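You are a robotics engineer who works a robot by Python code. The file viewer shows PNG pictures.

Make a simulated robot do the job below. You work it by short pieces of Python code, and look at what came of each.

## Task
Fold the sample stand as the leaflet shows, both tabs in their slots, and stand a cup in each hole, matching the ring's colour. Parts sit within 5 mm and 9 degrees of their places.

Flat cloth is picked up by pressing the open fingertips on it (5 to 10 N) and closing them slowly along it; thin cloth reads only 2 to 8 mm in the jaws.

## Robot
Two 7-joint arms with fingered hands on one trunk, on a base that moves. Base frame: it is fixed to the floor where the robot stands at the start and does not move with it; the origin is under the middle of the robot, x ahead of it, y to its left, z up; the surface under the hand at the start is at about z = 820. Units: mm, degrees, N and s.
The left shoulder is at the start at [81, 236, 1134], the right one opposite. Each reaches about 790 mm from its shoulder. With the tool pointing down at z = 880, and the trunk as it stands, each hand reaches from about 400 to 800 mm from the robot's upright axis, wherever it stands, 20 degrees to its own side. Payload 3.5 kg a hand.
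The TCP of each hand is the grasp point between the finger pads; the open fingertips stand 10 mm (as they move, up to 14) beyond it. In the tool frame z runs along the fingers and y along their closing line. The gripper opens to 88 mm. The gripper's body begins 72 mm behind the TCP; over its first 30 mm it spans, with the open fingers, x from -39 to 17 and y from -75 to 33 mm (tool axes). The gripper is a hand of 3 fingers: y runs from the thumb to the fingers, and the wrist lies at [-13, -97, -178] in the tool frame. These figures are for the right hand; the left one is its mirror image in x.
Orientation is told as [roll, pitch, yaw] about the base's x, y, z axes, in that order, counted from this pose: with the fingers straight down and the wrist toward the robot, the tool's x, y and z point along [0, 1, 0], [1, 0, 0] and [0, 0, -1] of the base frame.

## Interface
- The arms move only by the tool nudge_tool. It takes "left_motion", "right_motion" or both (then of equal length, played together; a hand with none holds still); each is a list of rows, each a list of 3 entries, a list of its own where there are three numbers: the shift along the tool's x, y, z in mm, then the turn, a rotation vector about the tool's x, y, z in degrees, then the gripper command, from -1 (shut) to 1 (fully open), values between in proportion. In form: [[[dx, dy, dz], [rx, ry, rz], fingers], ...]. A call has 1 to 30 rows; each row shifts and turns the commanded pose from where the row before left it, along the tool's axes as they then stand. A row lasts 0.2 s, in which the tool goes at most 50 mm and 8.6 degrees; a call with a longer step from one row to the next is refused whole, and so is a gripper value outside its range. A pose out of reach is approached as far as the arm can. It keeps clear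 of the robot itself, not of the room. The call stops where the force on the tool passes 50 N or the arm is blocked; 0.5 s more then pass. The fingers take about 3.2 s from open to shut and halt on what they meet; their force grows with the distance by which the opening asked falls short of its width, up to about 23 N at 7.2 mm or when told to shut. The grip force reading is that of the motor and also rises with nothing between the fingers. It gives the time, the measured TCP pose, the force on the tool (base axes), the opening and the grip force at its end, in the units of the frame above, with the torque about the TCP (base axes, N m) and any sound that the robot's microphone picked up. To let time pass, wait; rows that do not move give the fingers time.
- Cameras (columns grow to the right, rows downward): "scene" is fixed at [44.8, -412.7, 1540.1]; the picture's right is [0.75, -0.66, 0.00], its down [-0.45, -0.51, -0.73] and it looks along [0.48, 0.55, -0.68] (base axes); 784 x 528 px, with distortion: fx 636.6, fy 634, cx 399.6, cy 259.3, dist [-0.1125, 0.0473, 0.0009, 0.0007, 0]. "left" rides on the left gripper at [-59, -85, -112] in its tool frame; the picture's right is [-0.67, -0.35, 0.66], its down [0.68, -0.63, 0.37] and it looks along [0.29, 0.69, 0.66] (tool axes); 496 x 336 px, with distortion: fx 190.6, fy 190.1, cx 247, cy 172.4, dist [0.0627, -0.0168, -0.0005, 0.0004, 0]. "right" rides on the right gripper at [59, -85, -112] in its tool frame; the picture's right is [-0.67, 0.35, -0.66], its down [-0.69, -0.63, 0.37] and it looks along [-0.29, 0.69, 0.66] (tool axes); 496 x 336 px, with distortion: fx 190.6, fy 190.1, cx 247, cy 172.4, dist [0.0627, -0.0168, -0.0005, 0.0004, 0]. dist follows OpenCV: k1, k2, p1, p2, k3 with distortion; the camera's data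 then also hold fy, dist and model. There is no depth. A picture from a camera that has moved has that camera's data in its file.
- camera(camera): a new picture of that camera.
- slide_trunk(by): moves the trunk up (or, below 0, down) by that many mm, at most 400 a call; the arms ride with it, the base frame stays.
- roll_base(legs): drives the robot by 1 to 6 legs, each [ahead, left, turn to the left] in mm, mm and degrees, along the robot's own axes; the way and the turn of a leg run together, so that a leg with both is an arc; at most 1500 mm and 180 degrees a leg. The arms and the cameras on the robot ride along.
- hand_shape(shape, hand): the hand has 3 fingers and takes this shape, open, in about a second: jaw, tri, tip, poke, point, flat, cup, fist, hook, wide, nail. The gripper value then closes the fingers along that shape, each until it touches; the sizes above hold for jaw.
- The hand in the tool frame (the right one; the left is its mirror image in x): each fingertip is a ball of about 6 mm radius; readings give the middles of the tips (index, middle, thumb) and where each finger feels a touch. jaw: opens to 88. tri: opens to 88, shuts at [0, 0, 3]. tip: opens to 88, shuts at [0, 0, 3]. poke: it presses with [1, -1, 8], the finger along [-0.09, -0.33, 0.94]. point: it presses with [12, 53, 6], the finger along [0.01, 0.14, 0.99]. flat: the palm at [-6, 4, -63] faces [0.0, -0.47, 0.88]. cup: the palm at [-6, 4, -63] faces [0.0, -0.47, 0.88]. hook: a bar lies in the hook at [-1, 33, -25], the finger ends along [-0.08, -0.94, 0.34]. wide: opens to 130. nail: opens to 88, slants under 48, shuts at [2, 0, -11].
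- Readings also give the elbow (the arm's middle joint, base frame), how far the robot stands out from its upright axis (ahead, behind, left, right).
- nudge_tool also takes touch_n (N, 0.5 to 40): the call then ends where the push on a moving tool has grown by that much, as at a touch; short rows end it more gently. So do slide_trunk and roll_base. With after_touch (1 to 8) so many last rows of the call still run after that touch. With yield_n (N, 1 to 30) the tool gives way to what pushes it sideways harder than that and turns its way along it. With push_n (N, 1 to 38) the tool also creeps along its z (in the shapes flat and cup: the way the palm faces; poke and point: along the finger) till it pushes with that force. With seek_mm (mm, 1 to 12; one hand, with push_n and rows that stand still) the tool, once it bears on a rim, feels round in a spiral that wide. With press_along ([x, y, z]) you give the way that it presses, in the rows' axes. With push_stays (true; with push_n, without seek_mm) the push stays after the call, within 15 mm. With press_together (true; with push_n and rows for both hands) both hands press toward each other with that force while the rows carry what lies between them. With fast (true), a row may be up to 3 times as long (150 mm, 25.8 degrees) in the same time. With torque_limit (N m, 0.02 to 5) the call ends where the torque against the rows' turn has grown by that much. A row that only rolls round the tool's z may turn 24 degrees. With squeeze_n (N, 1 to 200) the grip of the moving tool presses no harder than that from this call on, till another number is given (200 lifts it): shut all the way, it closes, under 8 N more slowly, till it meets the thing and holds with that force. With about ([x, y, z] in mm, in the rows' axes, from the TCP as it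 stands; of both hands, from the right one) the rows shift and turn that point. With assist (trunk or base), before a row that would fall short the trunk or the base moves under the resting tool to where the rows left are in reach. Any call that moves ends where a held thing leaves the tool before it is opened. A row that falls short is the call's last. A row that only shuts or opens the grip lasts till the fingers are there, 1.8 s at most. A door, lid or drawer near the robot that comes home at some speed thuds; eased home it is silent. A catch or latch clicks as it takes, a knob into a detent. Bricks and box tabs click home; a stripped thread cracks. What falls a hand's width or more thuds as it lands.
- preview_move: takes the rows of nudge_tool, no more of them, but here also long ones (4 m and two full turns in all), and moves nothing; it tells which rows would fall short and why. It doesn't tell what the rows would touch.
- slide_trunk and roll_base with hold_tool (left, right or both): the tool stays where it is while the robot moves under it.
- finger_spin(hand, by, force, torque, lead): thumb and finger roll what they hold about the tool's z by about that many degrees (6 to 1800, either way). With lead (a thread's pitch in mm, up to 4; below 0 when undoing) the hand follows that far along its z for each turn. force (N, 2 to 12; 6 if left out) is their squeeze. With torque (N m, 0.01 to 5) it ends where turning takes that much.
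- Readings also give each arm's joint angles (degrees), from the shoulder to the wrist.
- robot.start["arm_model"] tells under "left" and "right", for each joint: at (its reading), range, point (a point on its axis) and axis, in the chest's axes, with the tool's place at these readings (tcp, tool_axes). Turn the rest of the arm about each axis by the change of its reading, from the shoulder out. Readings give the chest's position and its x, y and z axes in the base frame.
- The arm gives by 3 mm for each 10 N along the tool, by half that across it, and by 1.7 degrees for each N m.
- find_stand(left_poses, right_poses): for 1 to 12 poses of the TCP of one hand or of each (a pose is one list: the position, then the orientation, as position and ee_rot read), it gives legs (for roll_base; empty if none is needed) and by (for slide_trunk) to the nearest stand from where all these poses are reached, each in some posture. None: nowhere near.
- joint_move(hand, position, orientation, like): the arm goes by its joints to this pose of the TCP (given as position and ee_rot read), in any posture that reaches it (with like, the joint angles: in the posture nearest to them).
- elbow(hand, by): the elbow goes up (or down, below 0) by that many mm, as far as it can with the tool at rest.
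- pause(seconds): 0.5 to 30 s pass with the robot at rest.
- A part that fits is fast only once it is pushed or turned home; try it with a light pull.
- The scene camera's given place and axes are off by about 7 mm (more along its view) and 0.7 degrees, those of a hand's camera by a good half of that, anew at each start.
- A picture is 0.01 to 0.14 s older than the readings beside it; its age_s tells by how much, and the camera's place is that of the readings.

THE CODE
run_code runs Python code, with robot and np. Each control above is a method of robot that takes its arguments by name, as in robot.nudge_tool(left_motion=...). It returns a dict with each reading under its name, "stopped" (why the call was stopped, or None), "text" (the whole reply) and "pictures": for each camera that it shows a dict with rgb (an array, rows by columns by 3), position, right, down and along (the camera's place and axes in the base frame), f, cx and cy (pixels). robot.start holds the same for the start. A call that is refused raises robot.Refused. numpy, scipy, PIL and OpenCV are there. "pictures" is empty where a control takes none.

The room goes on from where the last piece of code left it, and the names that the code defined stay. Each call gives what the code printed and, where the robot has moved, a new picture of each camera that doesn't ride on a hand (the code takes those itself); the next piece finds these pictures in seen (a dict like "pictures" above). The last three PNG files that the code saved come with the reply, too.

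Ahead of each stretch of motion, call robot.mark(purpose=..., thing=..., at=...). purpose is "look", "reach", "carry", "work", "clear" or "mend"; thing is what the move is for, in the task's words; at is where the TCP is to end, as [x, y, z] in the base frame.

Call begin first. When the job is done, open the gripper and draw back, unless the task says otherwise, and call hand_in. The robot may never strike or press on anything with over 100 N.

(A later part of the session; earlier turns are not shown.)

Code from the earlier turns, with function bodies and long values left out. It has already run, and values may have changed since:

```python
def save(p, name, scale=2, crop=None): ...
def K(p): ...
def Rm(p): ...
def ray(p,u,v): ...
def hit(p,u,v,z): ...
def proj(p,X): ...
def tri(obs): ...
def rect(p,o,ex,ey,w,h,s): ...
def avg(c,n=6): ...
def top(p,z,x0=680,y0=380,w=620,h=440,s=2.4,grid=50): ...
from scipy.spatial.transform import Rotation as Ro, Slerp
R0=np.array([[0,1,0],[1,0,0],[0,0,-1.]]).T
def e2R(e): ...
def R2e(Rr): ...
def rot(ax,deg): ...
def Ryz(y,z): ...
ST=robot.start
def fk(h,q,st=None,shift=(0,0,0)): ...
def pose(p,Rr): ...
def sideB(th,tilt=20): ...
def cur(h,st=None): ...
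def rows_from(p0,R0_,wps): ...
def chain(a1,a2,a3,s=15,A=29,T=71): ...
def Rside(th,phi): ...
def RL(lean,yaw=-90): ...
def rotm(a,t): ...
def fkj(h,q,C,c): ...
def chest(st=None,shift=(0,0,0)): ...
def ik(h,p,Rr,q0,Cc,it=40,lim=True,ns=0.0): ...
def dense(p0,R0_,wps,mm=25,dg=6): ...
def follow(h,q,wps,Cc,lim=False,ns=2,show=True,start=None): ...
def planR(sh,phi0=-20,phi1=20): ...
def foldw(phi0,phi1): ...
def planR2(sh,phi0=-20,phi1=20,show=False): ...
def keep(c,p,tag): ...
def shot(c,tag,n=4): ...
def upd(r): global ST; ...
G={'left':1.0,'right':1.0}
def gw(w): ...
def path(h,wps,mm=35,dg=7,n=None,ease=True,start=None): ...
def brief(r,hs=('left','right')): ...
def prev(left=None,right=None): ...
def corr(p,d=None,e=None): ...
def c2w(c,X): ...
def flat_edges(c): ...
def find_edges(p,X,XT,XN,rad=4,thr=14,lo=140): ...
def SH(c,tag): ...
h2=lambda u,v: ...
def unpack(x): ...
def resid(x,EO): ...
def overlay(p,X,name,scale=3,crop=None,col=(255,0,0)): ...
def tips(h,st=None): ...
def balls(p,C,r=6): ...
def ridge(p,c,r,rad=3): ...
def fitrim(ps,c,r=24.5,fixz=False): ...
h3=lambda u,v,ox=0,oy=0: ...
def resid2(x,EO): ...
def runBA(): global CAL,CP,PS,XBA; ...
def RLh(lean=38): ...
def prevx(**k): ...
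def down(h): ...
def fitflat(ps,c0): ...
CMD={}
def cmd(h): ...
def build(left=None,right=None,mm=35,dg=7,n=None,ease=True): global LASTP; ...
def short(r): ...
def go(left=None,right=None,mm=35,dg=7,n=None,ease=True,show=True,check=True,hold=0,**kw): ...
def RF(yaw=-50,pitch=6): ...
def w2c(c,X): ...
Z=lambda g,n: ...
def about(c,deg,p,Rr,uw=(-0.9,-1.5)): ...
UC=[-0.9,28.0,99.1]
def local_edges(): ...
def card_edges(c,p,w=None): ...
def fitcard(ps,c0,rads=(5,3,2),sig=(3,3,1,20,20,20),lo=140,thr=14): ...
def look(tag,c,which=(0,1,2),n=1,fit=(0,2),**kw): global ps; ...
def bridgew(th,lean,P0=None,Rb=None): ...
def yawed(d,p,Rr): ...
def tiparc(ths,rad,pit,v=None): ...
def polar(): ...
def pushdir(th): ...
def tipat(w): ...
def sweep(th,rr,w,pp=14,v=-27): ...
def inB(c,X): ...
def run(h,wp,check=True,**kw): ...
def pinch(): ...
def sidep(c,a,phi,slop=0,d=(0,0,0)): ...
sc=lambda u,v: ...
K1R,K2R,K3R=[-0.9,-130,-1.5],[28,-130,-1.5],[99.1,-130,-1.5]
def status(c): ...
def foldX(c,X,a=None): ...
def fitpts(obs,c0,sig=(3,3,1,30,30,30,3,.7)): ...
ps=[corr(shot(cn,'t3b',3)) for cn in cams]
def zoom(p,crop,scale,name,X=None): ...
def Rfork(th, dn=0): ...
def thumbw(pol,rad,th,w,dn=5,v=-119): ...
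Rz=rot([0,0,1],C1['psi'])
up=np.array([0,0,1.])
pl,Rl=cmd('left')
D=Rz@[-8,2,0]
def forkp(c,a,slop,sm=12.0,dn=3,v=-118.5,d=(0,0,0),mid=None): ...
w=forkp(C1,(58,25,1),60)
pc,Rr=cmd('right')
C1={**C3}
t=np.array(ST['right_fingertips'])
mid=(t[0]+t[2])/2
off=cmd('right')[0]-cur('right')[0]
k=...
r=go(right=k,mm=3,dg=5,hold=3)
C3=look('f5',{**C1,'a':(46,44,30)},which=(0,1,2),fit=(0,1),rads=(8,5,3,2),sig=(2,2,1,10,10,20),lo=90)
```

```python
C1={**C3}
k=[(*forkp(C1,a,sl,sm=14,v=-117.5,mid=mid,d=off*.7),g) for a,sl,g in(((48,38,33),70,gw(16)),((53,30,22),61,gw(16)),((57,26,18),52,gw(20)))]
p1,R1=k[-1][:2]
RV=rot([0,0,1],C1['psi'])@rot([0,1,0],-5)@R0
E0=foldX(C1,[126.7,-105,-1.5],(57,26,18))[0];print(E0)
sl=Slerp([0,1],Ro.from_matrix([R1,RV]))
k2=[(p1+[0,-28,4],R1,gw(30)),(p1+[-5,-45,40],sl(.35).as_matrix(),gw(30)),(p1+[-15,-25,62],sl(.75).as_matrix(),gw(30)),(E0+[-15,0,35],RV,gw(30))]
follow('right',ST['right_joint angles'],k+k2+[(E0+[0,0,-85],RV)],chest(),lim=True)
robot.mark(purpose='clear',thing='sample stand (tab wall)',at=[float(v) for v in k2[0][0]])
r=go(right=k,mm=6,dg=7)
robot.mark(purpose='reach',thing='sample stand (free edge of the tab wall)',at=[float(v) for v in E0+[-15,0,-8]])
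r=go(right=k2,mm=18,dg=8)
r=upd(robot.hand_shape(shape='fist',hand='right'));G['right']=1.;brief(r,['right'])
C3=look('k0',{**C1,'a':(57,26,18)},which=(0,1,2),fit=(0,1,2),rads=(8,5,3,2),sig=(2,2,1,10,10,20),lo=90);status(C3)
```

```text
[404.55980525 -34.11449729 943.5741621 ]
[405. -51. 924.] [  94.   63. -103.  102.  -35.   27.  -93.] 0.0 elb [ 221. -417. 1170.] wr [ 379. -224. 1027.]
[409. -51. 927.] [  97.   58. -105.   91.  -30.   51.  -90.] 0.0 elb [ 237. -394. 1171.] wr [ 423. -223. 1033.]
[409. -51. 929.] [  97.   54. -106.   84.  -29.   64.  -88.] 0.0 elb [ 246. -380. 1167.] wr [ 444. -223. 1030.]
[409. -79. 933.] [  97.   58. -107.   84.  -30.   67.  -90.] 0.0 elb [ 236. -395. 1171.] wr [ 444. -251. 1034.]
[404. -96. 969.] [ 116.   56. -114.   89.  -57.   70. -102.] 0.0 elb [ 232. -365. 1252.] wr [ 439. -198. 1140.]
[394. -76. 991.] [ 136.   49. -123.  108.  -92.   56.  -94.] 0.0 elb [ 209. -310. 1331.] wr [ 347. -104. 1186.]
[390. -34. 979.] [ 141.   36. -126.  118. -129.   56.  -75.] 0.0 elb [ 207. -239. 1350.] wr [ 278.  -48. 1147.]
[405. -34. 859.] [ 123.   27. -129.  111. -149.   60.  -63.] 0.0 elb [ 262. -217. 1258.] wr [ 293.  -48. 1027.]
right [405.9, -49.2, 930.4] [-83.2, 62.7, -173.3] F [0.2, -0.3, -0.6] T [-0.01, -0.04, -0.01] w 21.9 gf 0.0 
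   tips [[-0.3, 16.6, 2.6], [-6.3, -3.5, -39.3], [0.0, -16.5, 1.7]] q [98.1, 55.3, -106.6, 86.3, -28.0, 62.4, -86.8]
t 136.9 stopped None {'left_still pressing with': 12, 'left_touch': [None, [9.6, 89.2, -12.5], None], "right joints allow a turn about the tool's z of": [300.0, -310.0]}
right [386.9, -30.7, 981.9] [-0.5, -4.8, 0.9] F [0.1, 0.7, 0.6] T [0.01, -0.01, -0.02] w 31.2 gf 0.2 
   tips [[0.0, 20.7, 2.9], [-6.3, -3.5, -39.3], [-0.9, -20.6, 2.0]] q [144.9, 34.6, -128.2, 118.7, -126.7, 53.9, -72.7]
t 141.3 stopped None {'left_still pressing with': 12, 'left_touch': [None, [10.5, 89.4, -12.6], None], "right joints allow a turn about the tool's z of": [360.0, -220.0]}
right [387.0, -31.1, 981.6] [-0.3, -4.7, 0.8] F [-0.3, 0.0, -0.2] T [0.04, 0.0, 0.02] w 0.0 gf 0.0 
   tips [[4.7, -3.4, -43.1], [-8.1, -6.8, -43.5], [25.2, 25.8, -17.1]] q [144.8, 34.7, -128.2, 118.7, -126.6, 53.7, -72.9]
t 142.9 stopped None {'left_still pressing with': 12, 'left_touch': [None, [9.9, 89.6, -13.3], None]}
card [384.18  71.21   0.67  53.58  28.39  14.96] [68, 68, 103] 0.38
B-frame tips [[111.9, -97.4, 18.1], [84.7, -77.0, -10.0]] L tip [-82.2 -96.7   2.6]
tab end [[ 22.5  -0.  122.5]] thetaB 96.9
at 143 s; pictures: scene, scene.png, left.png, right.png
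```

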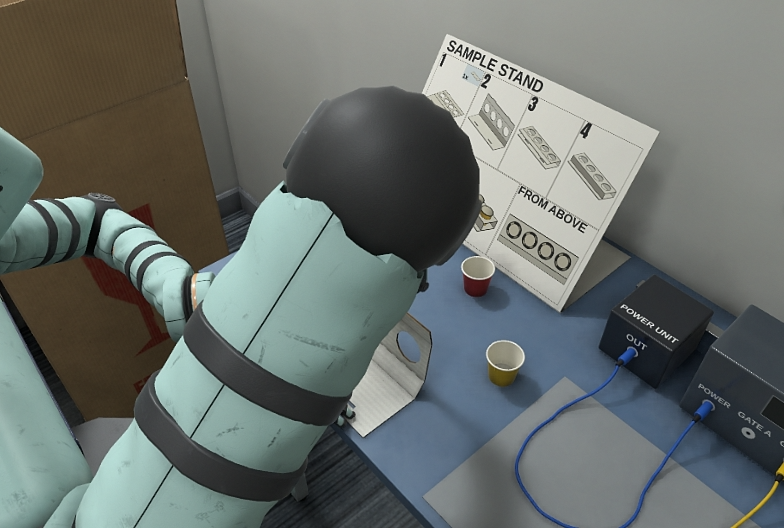

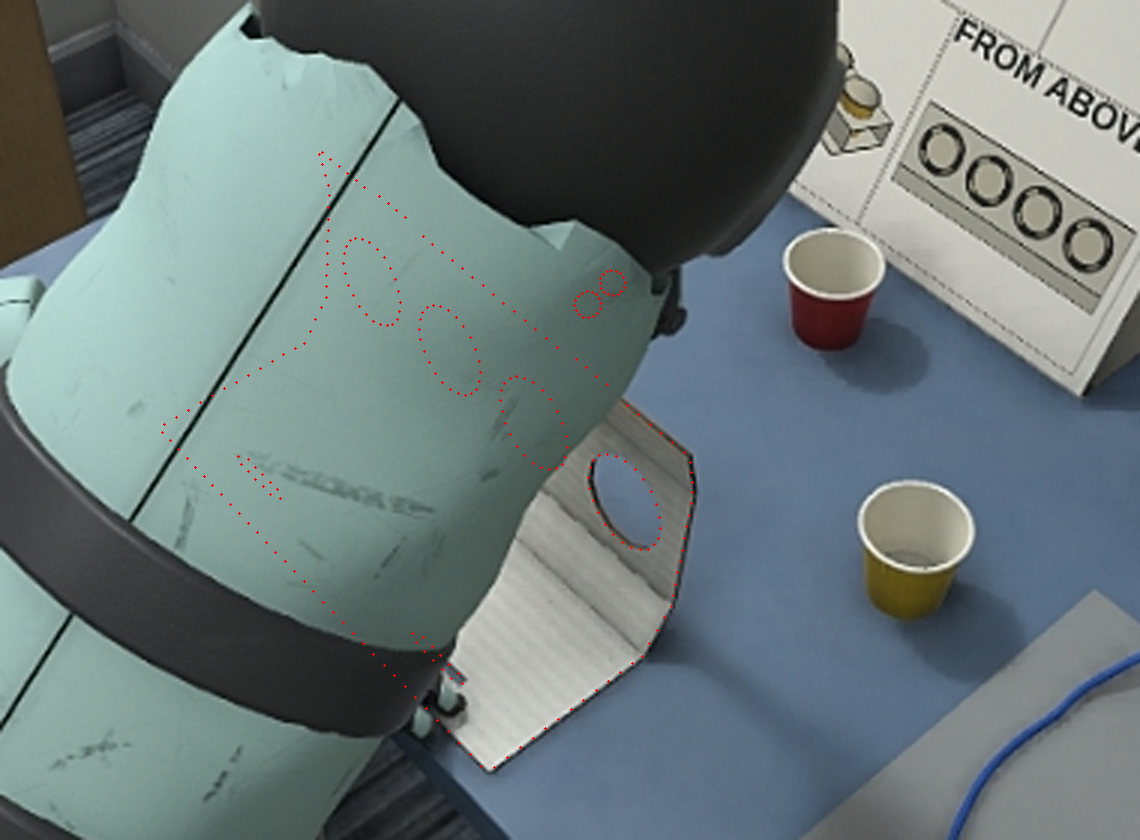

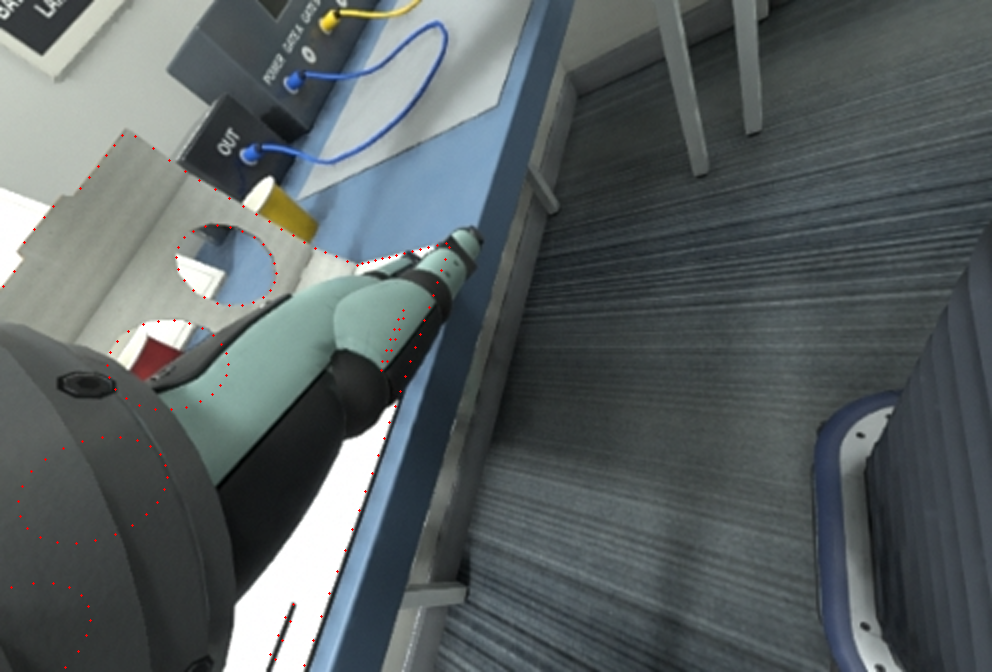

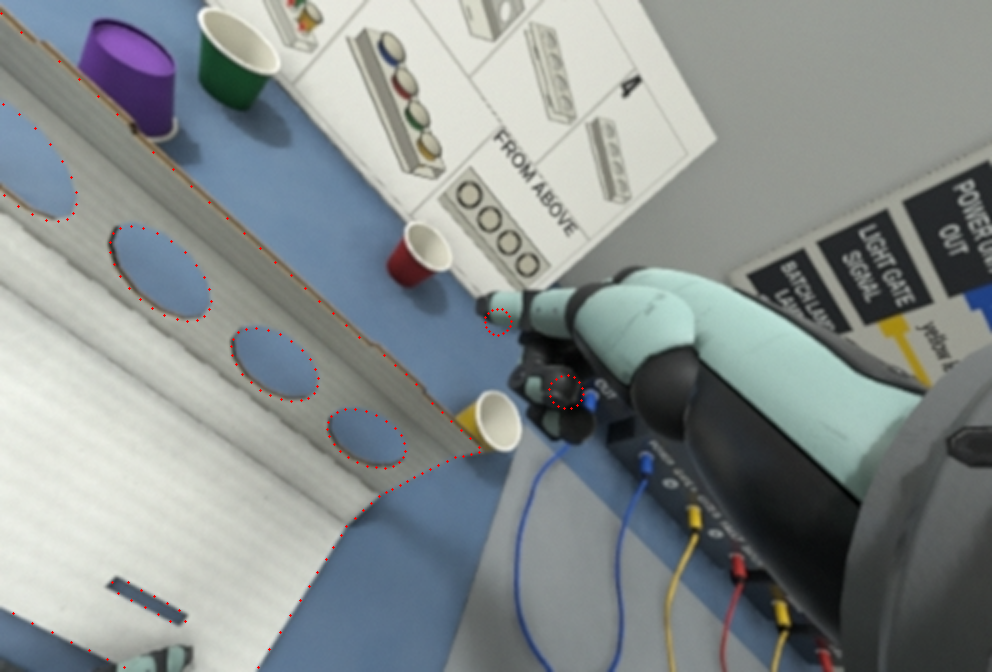

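```python
def intool(p,h,uv,xt):
    o,Rr=cur(h,p['st']);d=Rr.T@ray(p,*uv);c=Rr.T@(p['position']-o);return (c+d*(xt-c[0])/d[0]).round(1)
q=corr(SH('scene','t0'))
for n,uv,xt in(('MCP',(826,607),-12),('PIP',(757,556),-10),('DIP',(806,532),-9),('tip',(846,541),-8)): print(n,intool(q,'right',sc(*uv),xt))
print(q['st']['right_fingertips'])
zoom(q,(420,315,560,410),10,'a.png');zoom(ps[2],(230,125,330,235),9,'b.png')
q=corr(SH('left','f5'));zoom(q,(40,0,160,115),8,'c.png')
```

```text
MCP [-12.   29.5 -63.8]
PIP [-10.   25.6 -18.9]
DIP [ -9.    3.1 -22.2]
tip [ -8.   -3.8 -37.7]
[[0.3, 36.2, 3.2], [-8.0, -3.1, -39.9], [0.8, -36.4, 3.5]]
at 143 s; pictures: a.png, b.png, c.png
```

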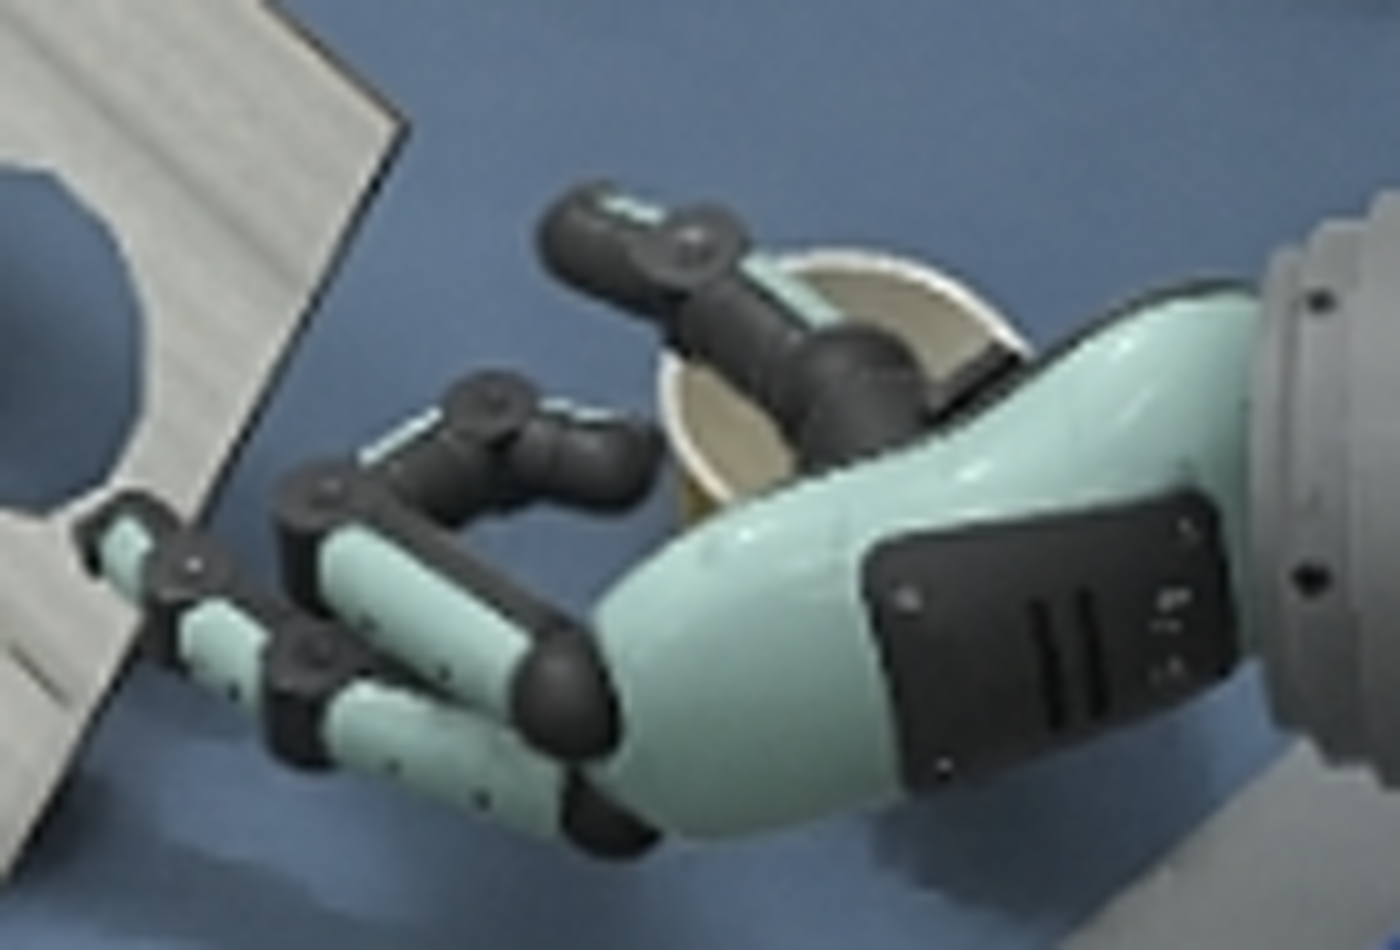

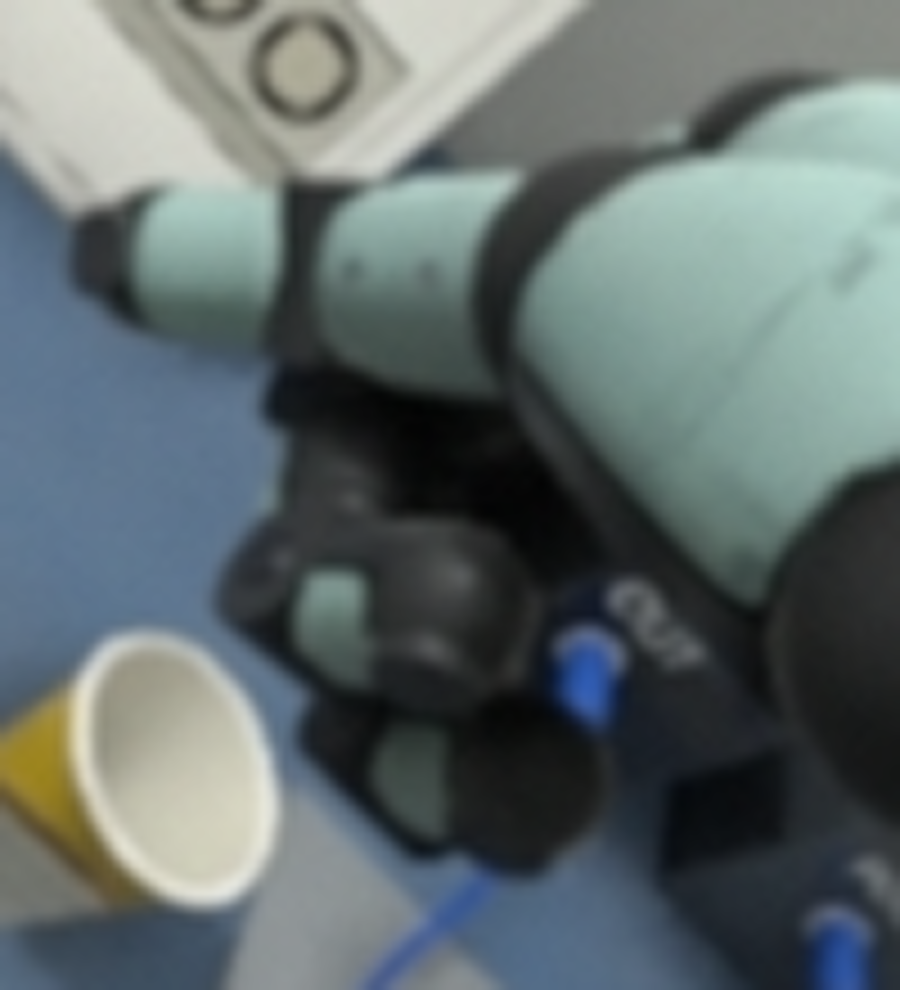

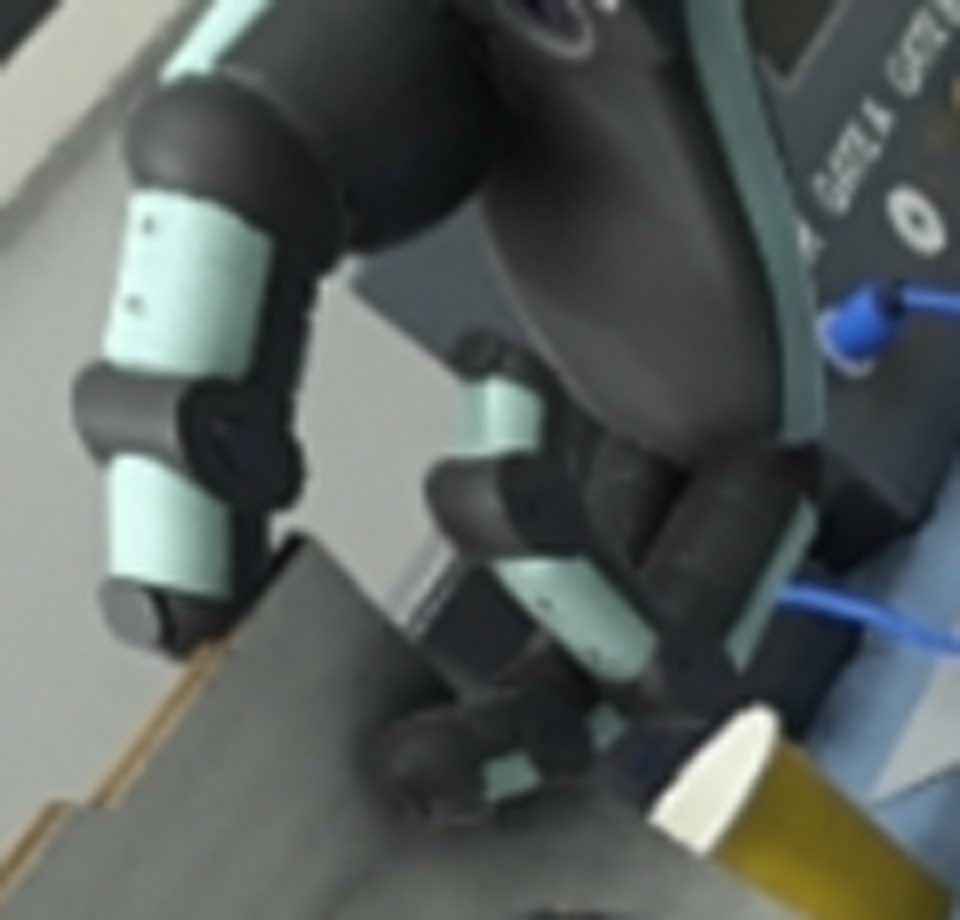

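```python
C1={**C3}
KN=np.array([-9,18.5,-14.])
def knuck(u,w,pit=-10,v=-34):
    Rr=rot([0,0,1],C1['psi'])@rot([0,1,0],pit)@R0
    return c2w(C1,[u,v,w])[0]-Rr@KN+off,Rr
off=(cmd('right')[0]-cur('right')[0])*.8;print(off)
E=w2c(C1,foldX(C1,[126.7,-34,-1.5]))[0];print(E)
k=[knuck(E[0],E[2]+25),knuck(E[0],E[2]+6)]
print(prevx(right=k+[knuck(28,96),knuck(28,60),knuck(38,38)],mm=12))
follow('right',ST['right_joint angles'],k+[knuck(28,96),knuck(28,60),knuck(38,38)],chest(),lim=True)
robot.mark(purpose='reach',thing='sample stand (free edge of the tab wall)',at=[float(v) for v in k[-1][0]])
r=go(right=k,mm=16)
C3=look('k1',C1,which=(0,),fit=(0,2),sig=(2,2,1,5,5,5),lo=90)
kp=cur('right')[0]+cur('right')[1]@KN;print(w2c(C3,kp),w2c(C3,foldX(C3,[126.7,-34,-1.5])))
X=np.vstack([card_edges(C3,ps[2])[0],balls(ps[2],[kp],.7)]);zoom(ps[2],(190,110,330,250),7,'right.png',X);zoom(ps[1],(0,20,160,200),5,'left.png',X)
```

```text
[ 2.0478442  -2.41159784 -2.42067032]
[ 22.85384948 -34.         119.55732938]
every row is in reach
right fingertips at the last pose, as now bent (base frame): [[395.0, 51.0, 886.0], [392.0, 38.0, 885.0], [429.0, 72.0, 865.0]]
[394.  44. 948.] [ 139.   20. -123.  108. -133.   62.  -67.] 0.0 elb [ 219. -156. 1321.] wr [ 267.   30. 1107.]
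[394.  44. 929.] [ 136.   18. -124.  107. -136.   63.  -64.] 0.0 elb [ 226. -151. 1308.] wr [ 267.   30. 1088.]
[399.  44. 900.] [ 132.   16. -125.  105. -139.   63.  -62.] 0.0 elb [ 237. -144. 1284.] wr [ 273.   30. 1058.]
[399.  44. 864.] [ 128.   12. -127.  103. -144.   64.  -59.] 0.0 elb [ 247. -135. 1256.] wr [ 273.   30. 1022.]
[409.  44. 842.] [ 124.   11. -128.   99. -146.   63.  -58.] 0.0 elb [ 254. -133. 1235.] wr [ 283.   30. 1000.]
right [391.0, 45.5, 930.7] [-0.5, -9.6, 0.5] F [-0.3, 0.5, -0.6] T [0.02, 0.01, -0.02] w 0.0 gf 0.0 
   tips [[3.6, -4.1, -48.3], [-7.6, -5.4, -47.9], [16.6, 14.5, -16.7]] q [138.8, 17.1, -124.7, 107.8, -133.0, 61.2, -63.6]
t 145.6 stopped None {'left_still pressing with': 12, 'left_touch': [None, [9.1, 89.6, -12.8], None], "right joints allow a turn about the tool's z of": [20.0, -190.0]}
card [383.92  71.43   1.02  55.91  25.9   14.56] [102, 84] 0.39
[[ 22.43564366 -35.07001147 124.49243864]] [[ 22.36558444 -34.         120.23952031]]
at 146 s; pictures: scene, scene.png, right.png, left.png
```

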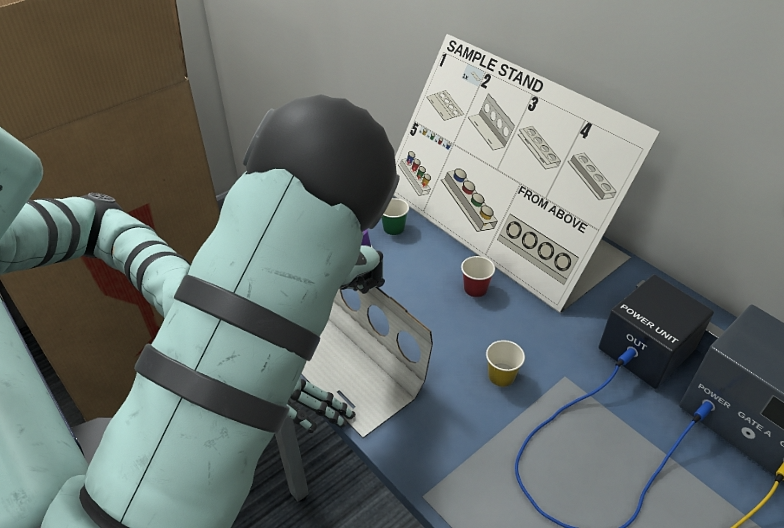

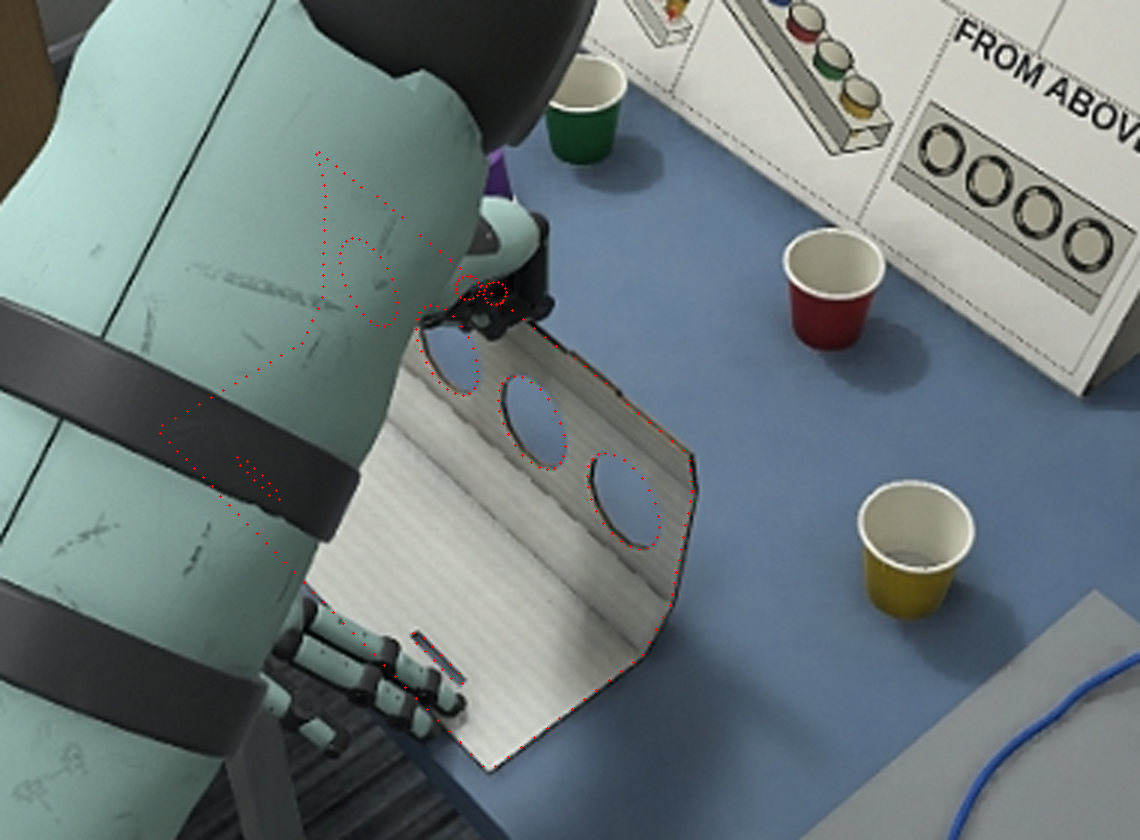

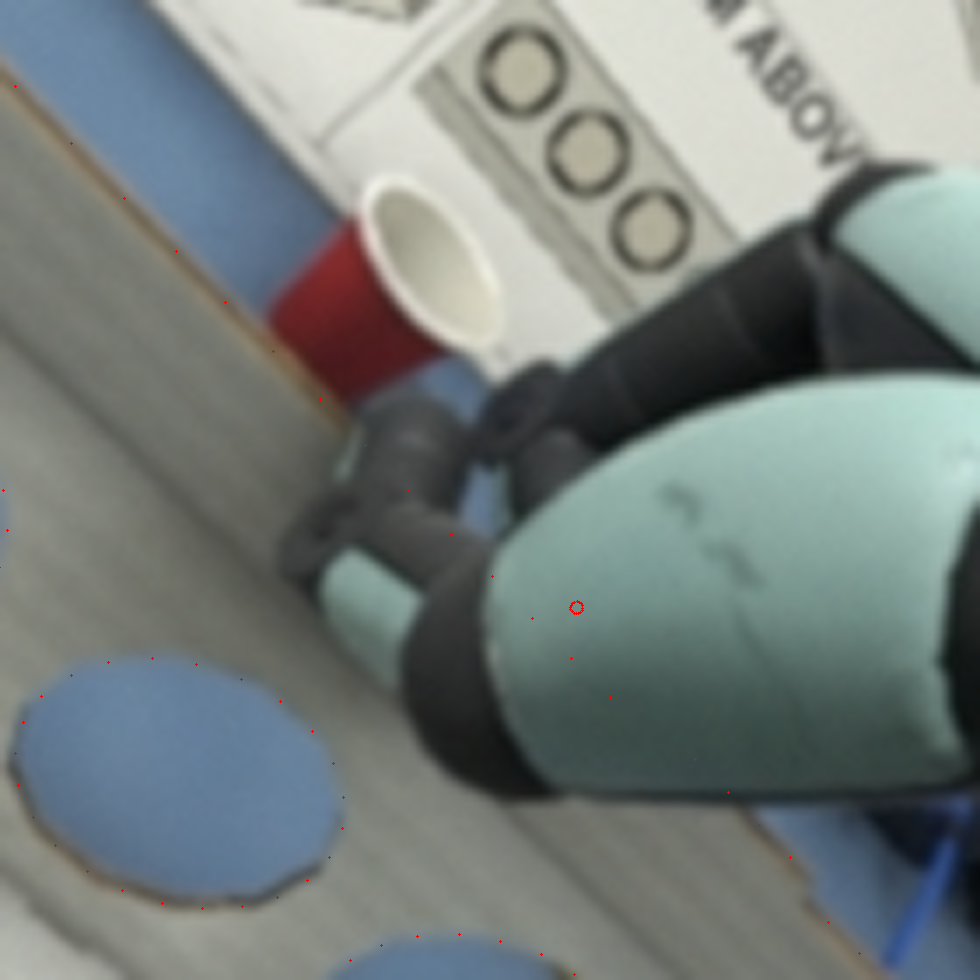

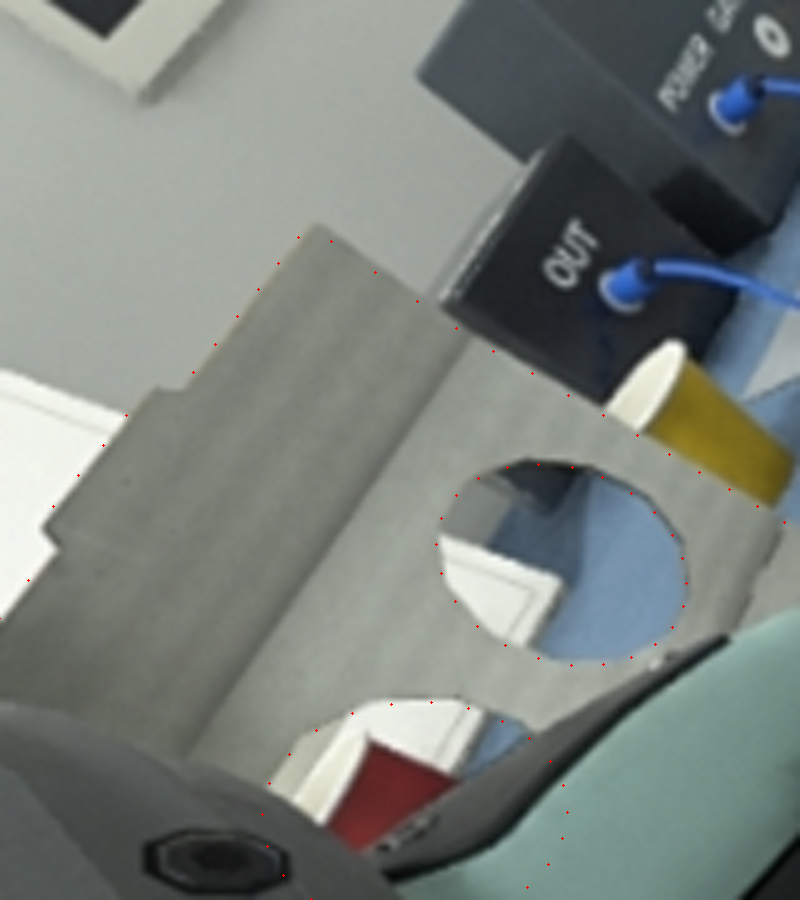

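```python
pip=intool(ps[0],'right',sc(540,303),-10);dip=intool(ps[0],'right',sc(488,323),-9);print(pip,dip)
KN=np.array([-9.5,pip[1]-3.5,pip[2]+5.3]);print(KN)
assert 14<KN[1]<26 and -19<KN[2]<-9
def knuck(u,w,pit=-12,v=-34,rl=8):
    Rr=rot([0,0,1],C1['psi'])@rot([1,0,0],rl)@rot([0,1,0],pit)@R0
    return c2w(C1,[u,v,w])[0]-Rr@KN+off,Rr
C1={**C3}
robot.mark(purpose='work',thing='sample stand (third fold, press the stiff crease)',at=[float(v) for v in knuck(30,45)[0]])
r=go(right=[knuck(22.4,122),knuck(23.5,112),knuck(27,96),knuck(27.5,82)],mm=4,dg=4,hold=2)
C3=look('k2',{**C1,'a':(0,76,50)},which=(0,1),fit=(0,1),rads=(8,5,3,2),sig=(2,2,1,5,10,20),lo=80)
kp=cur('right')[0]+cur('right')[1]@KN;print(w2c(C3,kp),w2c(C3,foldX(C3,[126.7,-34,-3])))
```

```text
[-10.   20.2 -26.7] [ -9.   -6.  -36.6]
[ -9.5  16.7 -21.4]
Traceback (most recent call last):
  File "code61", line 4, in <module>
    assert 14<KN[1]<26 and -19<KN[2]<-9
           ^^^^^^^^^^^^^^^^^^^^^^^^^^^^
AssertionError
at 146 s; pictures: none, as the robot has not moved
```

```python
print(intool(ps[0],'right',sc(540,303),-15),intool(ps[0],'right',sc(488,323),-14))
KN=np.array([-9.5,13.0,-16.1])
def knuck(u,w,pit=-17,v=-34,rl=10):
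    Rr=rot([0,0,1],C1['psi'])@rot([1,0,0],rl)@rot([0,1,0],pit)@R0
    return c2w(C1,[u,v,w])[0]-Rr@KN+off,Rr
C1={**C3}
print(prevx(right=[knuck(22.4,122),knuck(28,96),knuck(28,60),knuck(38,34)],mm=8))
print('thumb over knuckle',(knuck(0,0)[1]@(np.array(ST['right_fingertips'][2])-KN)).round(1))
robot.mark(purpose='work',thing='sample stand (third fold, press the stiff crease)',at=[float(v) for v in knuck(30,45)[0]])
r=go(right=[knuck(22.4,125),knuck(22.6,120),knuck(23.5,112),knuck(27,96),knuck(27.5,82)],mm=4,dg=4,hold=2)
C3=look('k2',{**C1,'a':(0,76,50)},which=(0,1),fit=(0,1),rads=(8,5,3,2),sig=(2,2,1,5,10,20),lo=80)
kp=cur('right')[0]+cur('right')[1]@KN;print(w2c(C3,kp),w2c(C3,foldX(C3,[126.7,-34,-3])))
```

```text
[-15.   17.3 -33.6] [-14.   -8.6 -43.4]
every row is in reach
right fingertips at the last pose, as now bent (base frame): [[397.0, 46.0, 884.0], [395.0, 34.0, 882.0], [424.0, 62.0, 862.0]]
thumb over knuckle [ 0.8 25.5  5.5]
right [402.4, 50.3, 888.5] [10.0, -16.8, -1.9] F [0.7, -0.2, -0.2] T [0.01, -0.03, -0.02] w 0.0 gf 0.1 
   tips [[3.6, -4.1, -48.3], [-7.6, -5.4, -47.9], [16.6, 14.5, -16.7]] q [130.1, 14.7, -128.0, 109.2, -158.7, 68.8, -42.8]
t 149.3 stopped None {'left_mean force': [1.07, -0.34, 12.89], 'left_still pressing with': 12, 'left_touch': [None, [8.7, 89.1, -12.7], None], 'right_mean force': [-0.08, 0.21, 0.08], "right joints allow a turn about the tool's z of": [300.0, 0.0]}
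card [384.24  71.59   0.46  28.92  51.7   80.73] [72, 69] 0.43
[[ 25.81771427 -33.91690032  82.68321103]] [[ 10.3077013  -34.          92.87269389]]
at 149 s; pictures: scene, scene.png, left.png
```

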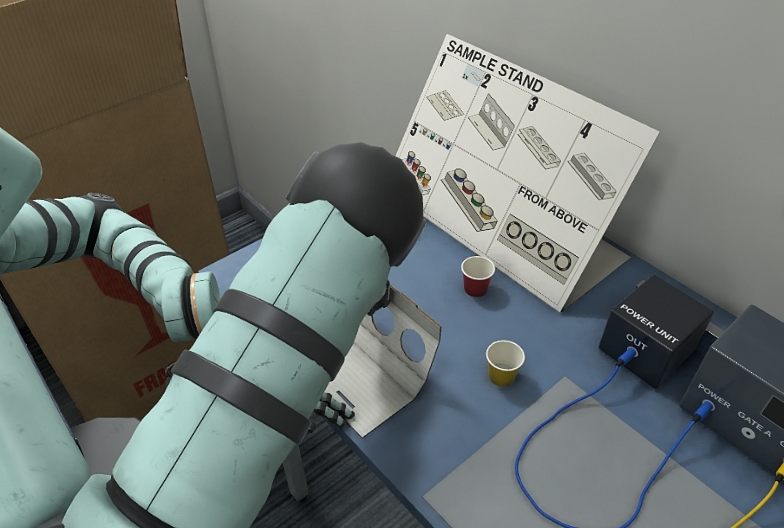

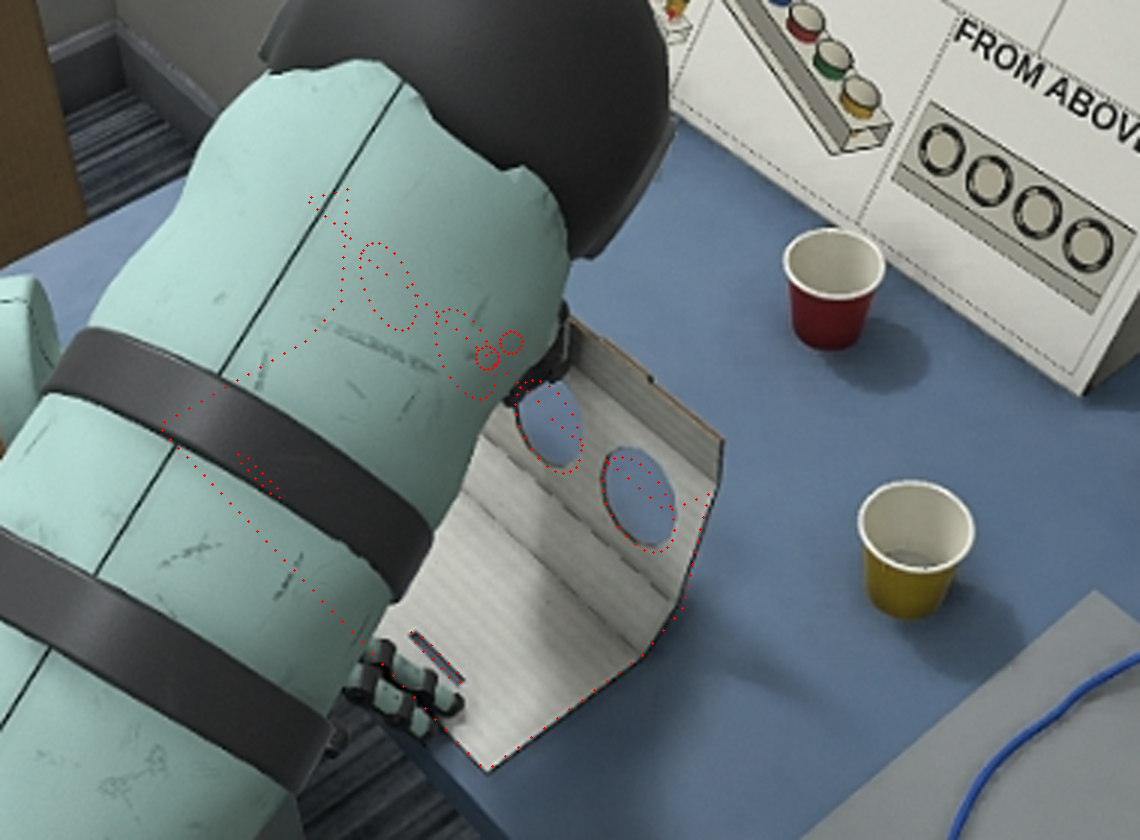

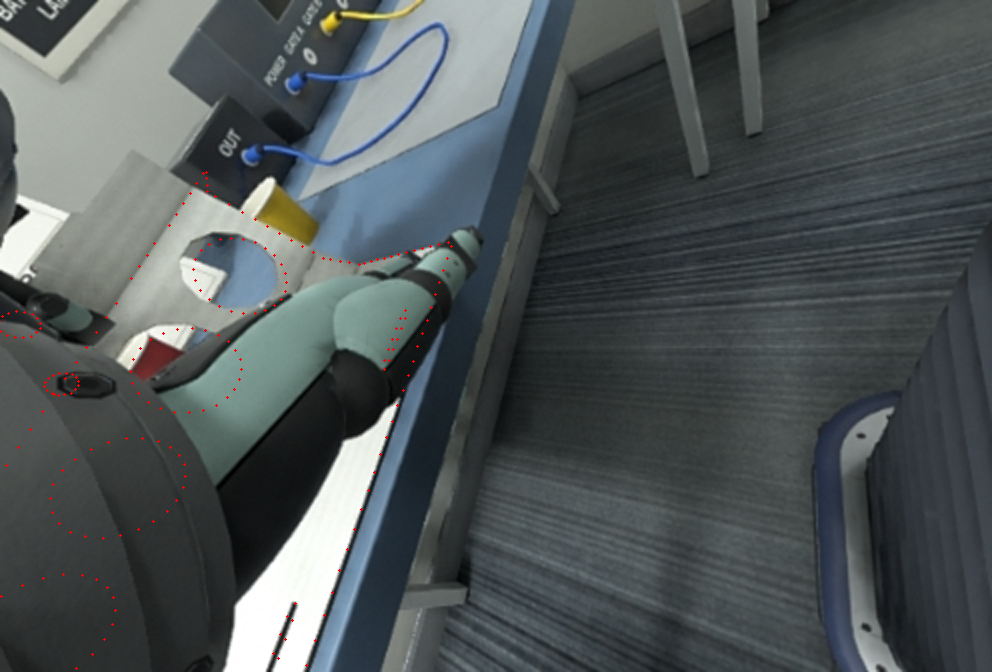

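```python
q=corr(SH('right','k1'));zz=lambda u,v:((u+.5)/7-.5+190,(v+.5)/7-.5+110)
for n,uv,xs in(('idxPIP',(520,405),(10,13)),('thIP',(315,545),(20,23,26)),('thtip',(405,440),(16.6,)),('thMCP',(490,680),(14,18))):
    print(n,[intool(q,'right',zz(*uv),x) for x in xs])
C3=fitpts([(ps[0],[126.7,-130,-1.5],sc(723,439)),(ps[0],K3R,sc(720,483)),(ps[0],K2R,sc(679,604)),(ps[1],[126.7,-130,0],h2(131,151))],{**C1,'a':(42,26,15)},sig=(.5,.5,.2,30,30,10,.1,.1));C3['b']=C3['dz']=0
print(w2c(C3,foldX(C3,[[126.7,-34,0],[99,-34,0]])))
o,Rr=cur('right');print(((foldX(C3,[[126.7,-34,0],[99,-34,0]])-o)@Rr).round(1))
zoom(ps[2],(190,110,330,250),7,'right.png');zoom(ps[1],(0,110,100,200),9,'left.png')
zoom(corr(SH('scene','k1')),(330,235,400,305),12,'scene.png')
```

```text
idxPIP [array([ 10. ,  34.4, -15.4]), array([ 13. ,  27.5, -20.8])]
thIP [array([20. ,  4. , -6.5]), array([ 23. ,  -2.3, -13.8]), array([ 26. ,  -8.6, -21.2])]
thtip [array([16.6, 25.9, -5.8])]
thMCP [array([ 14. , -19.9, -37.8]), array([ 18. , -25.2, -43.8])]
pts [383.9  71.5   1.   44.6  28.4  15.   -0.   -0. ] [ 0.4 -0.1 -0.2 -0.2 -0.  -0.1  0.5 -0.5]
[[ 39.92661439 -34.         114.42160442]
 [ 38.99308854 -34.          87.12864396]]
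[[ -4.1  35.7 -41.9]
 [ -8.6  26.9 -16.4]]
at 149 s; pictures: right.png, left.png, scene.png
```

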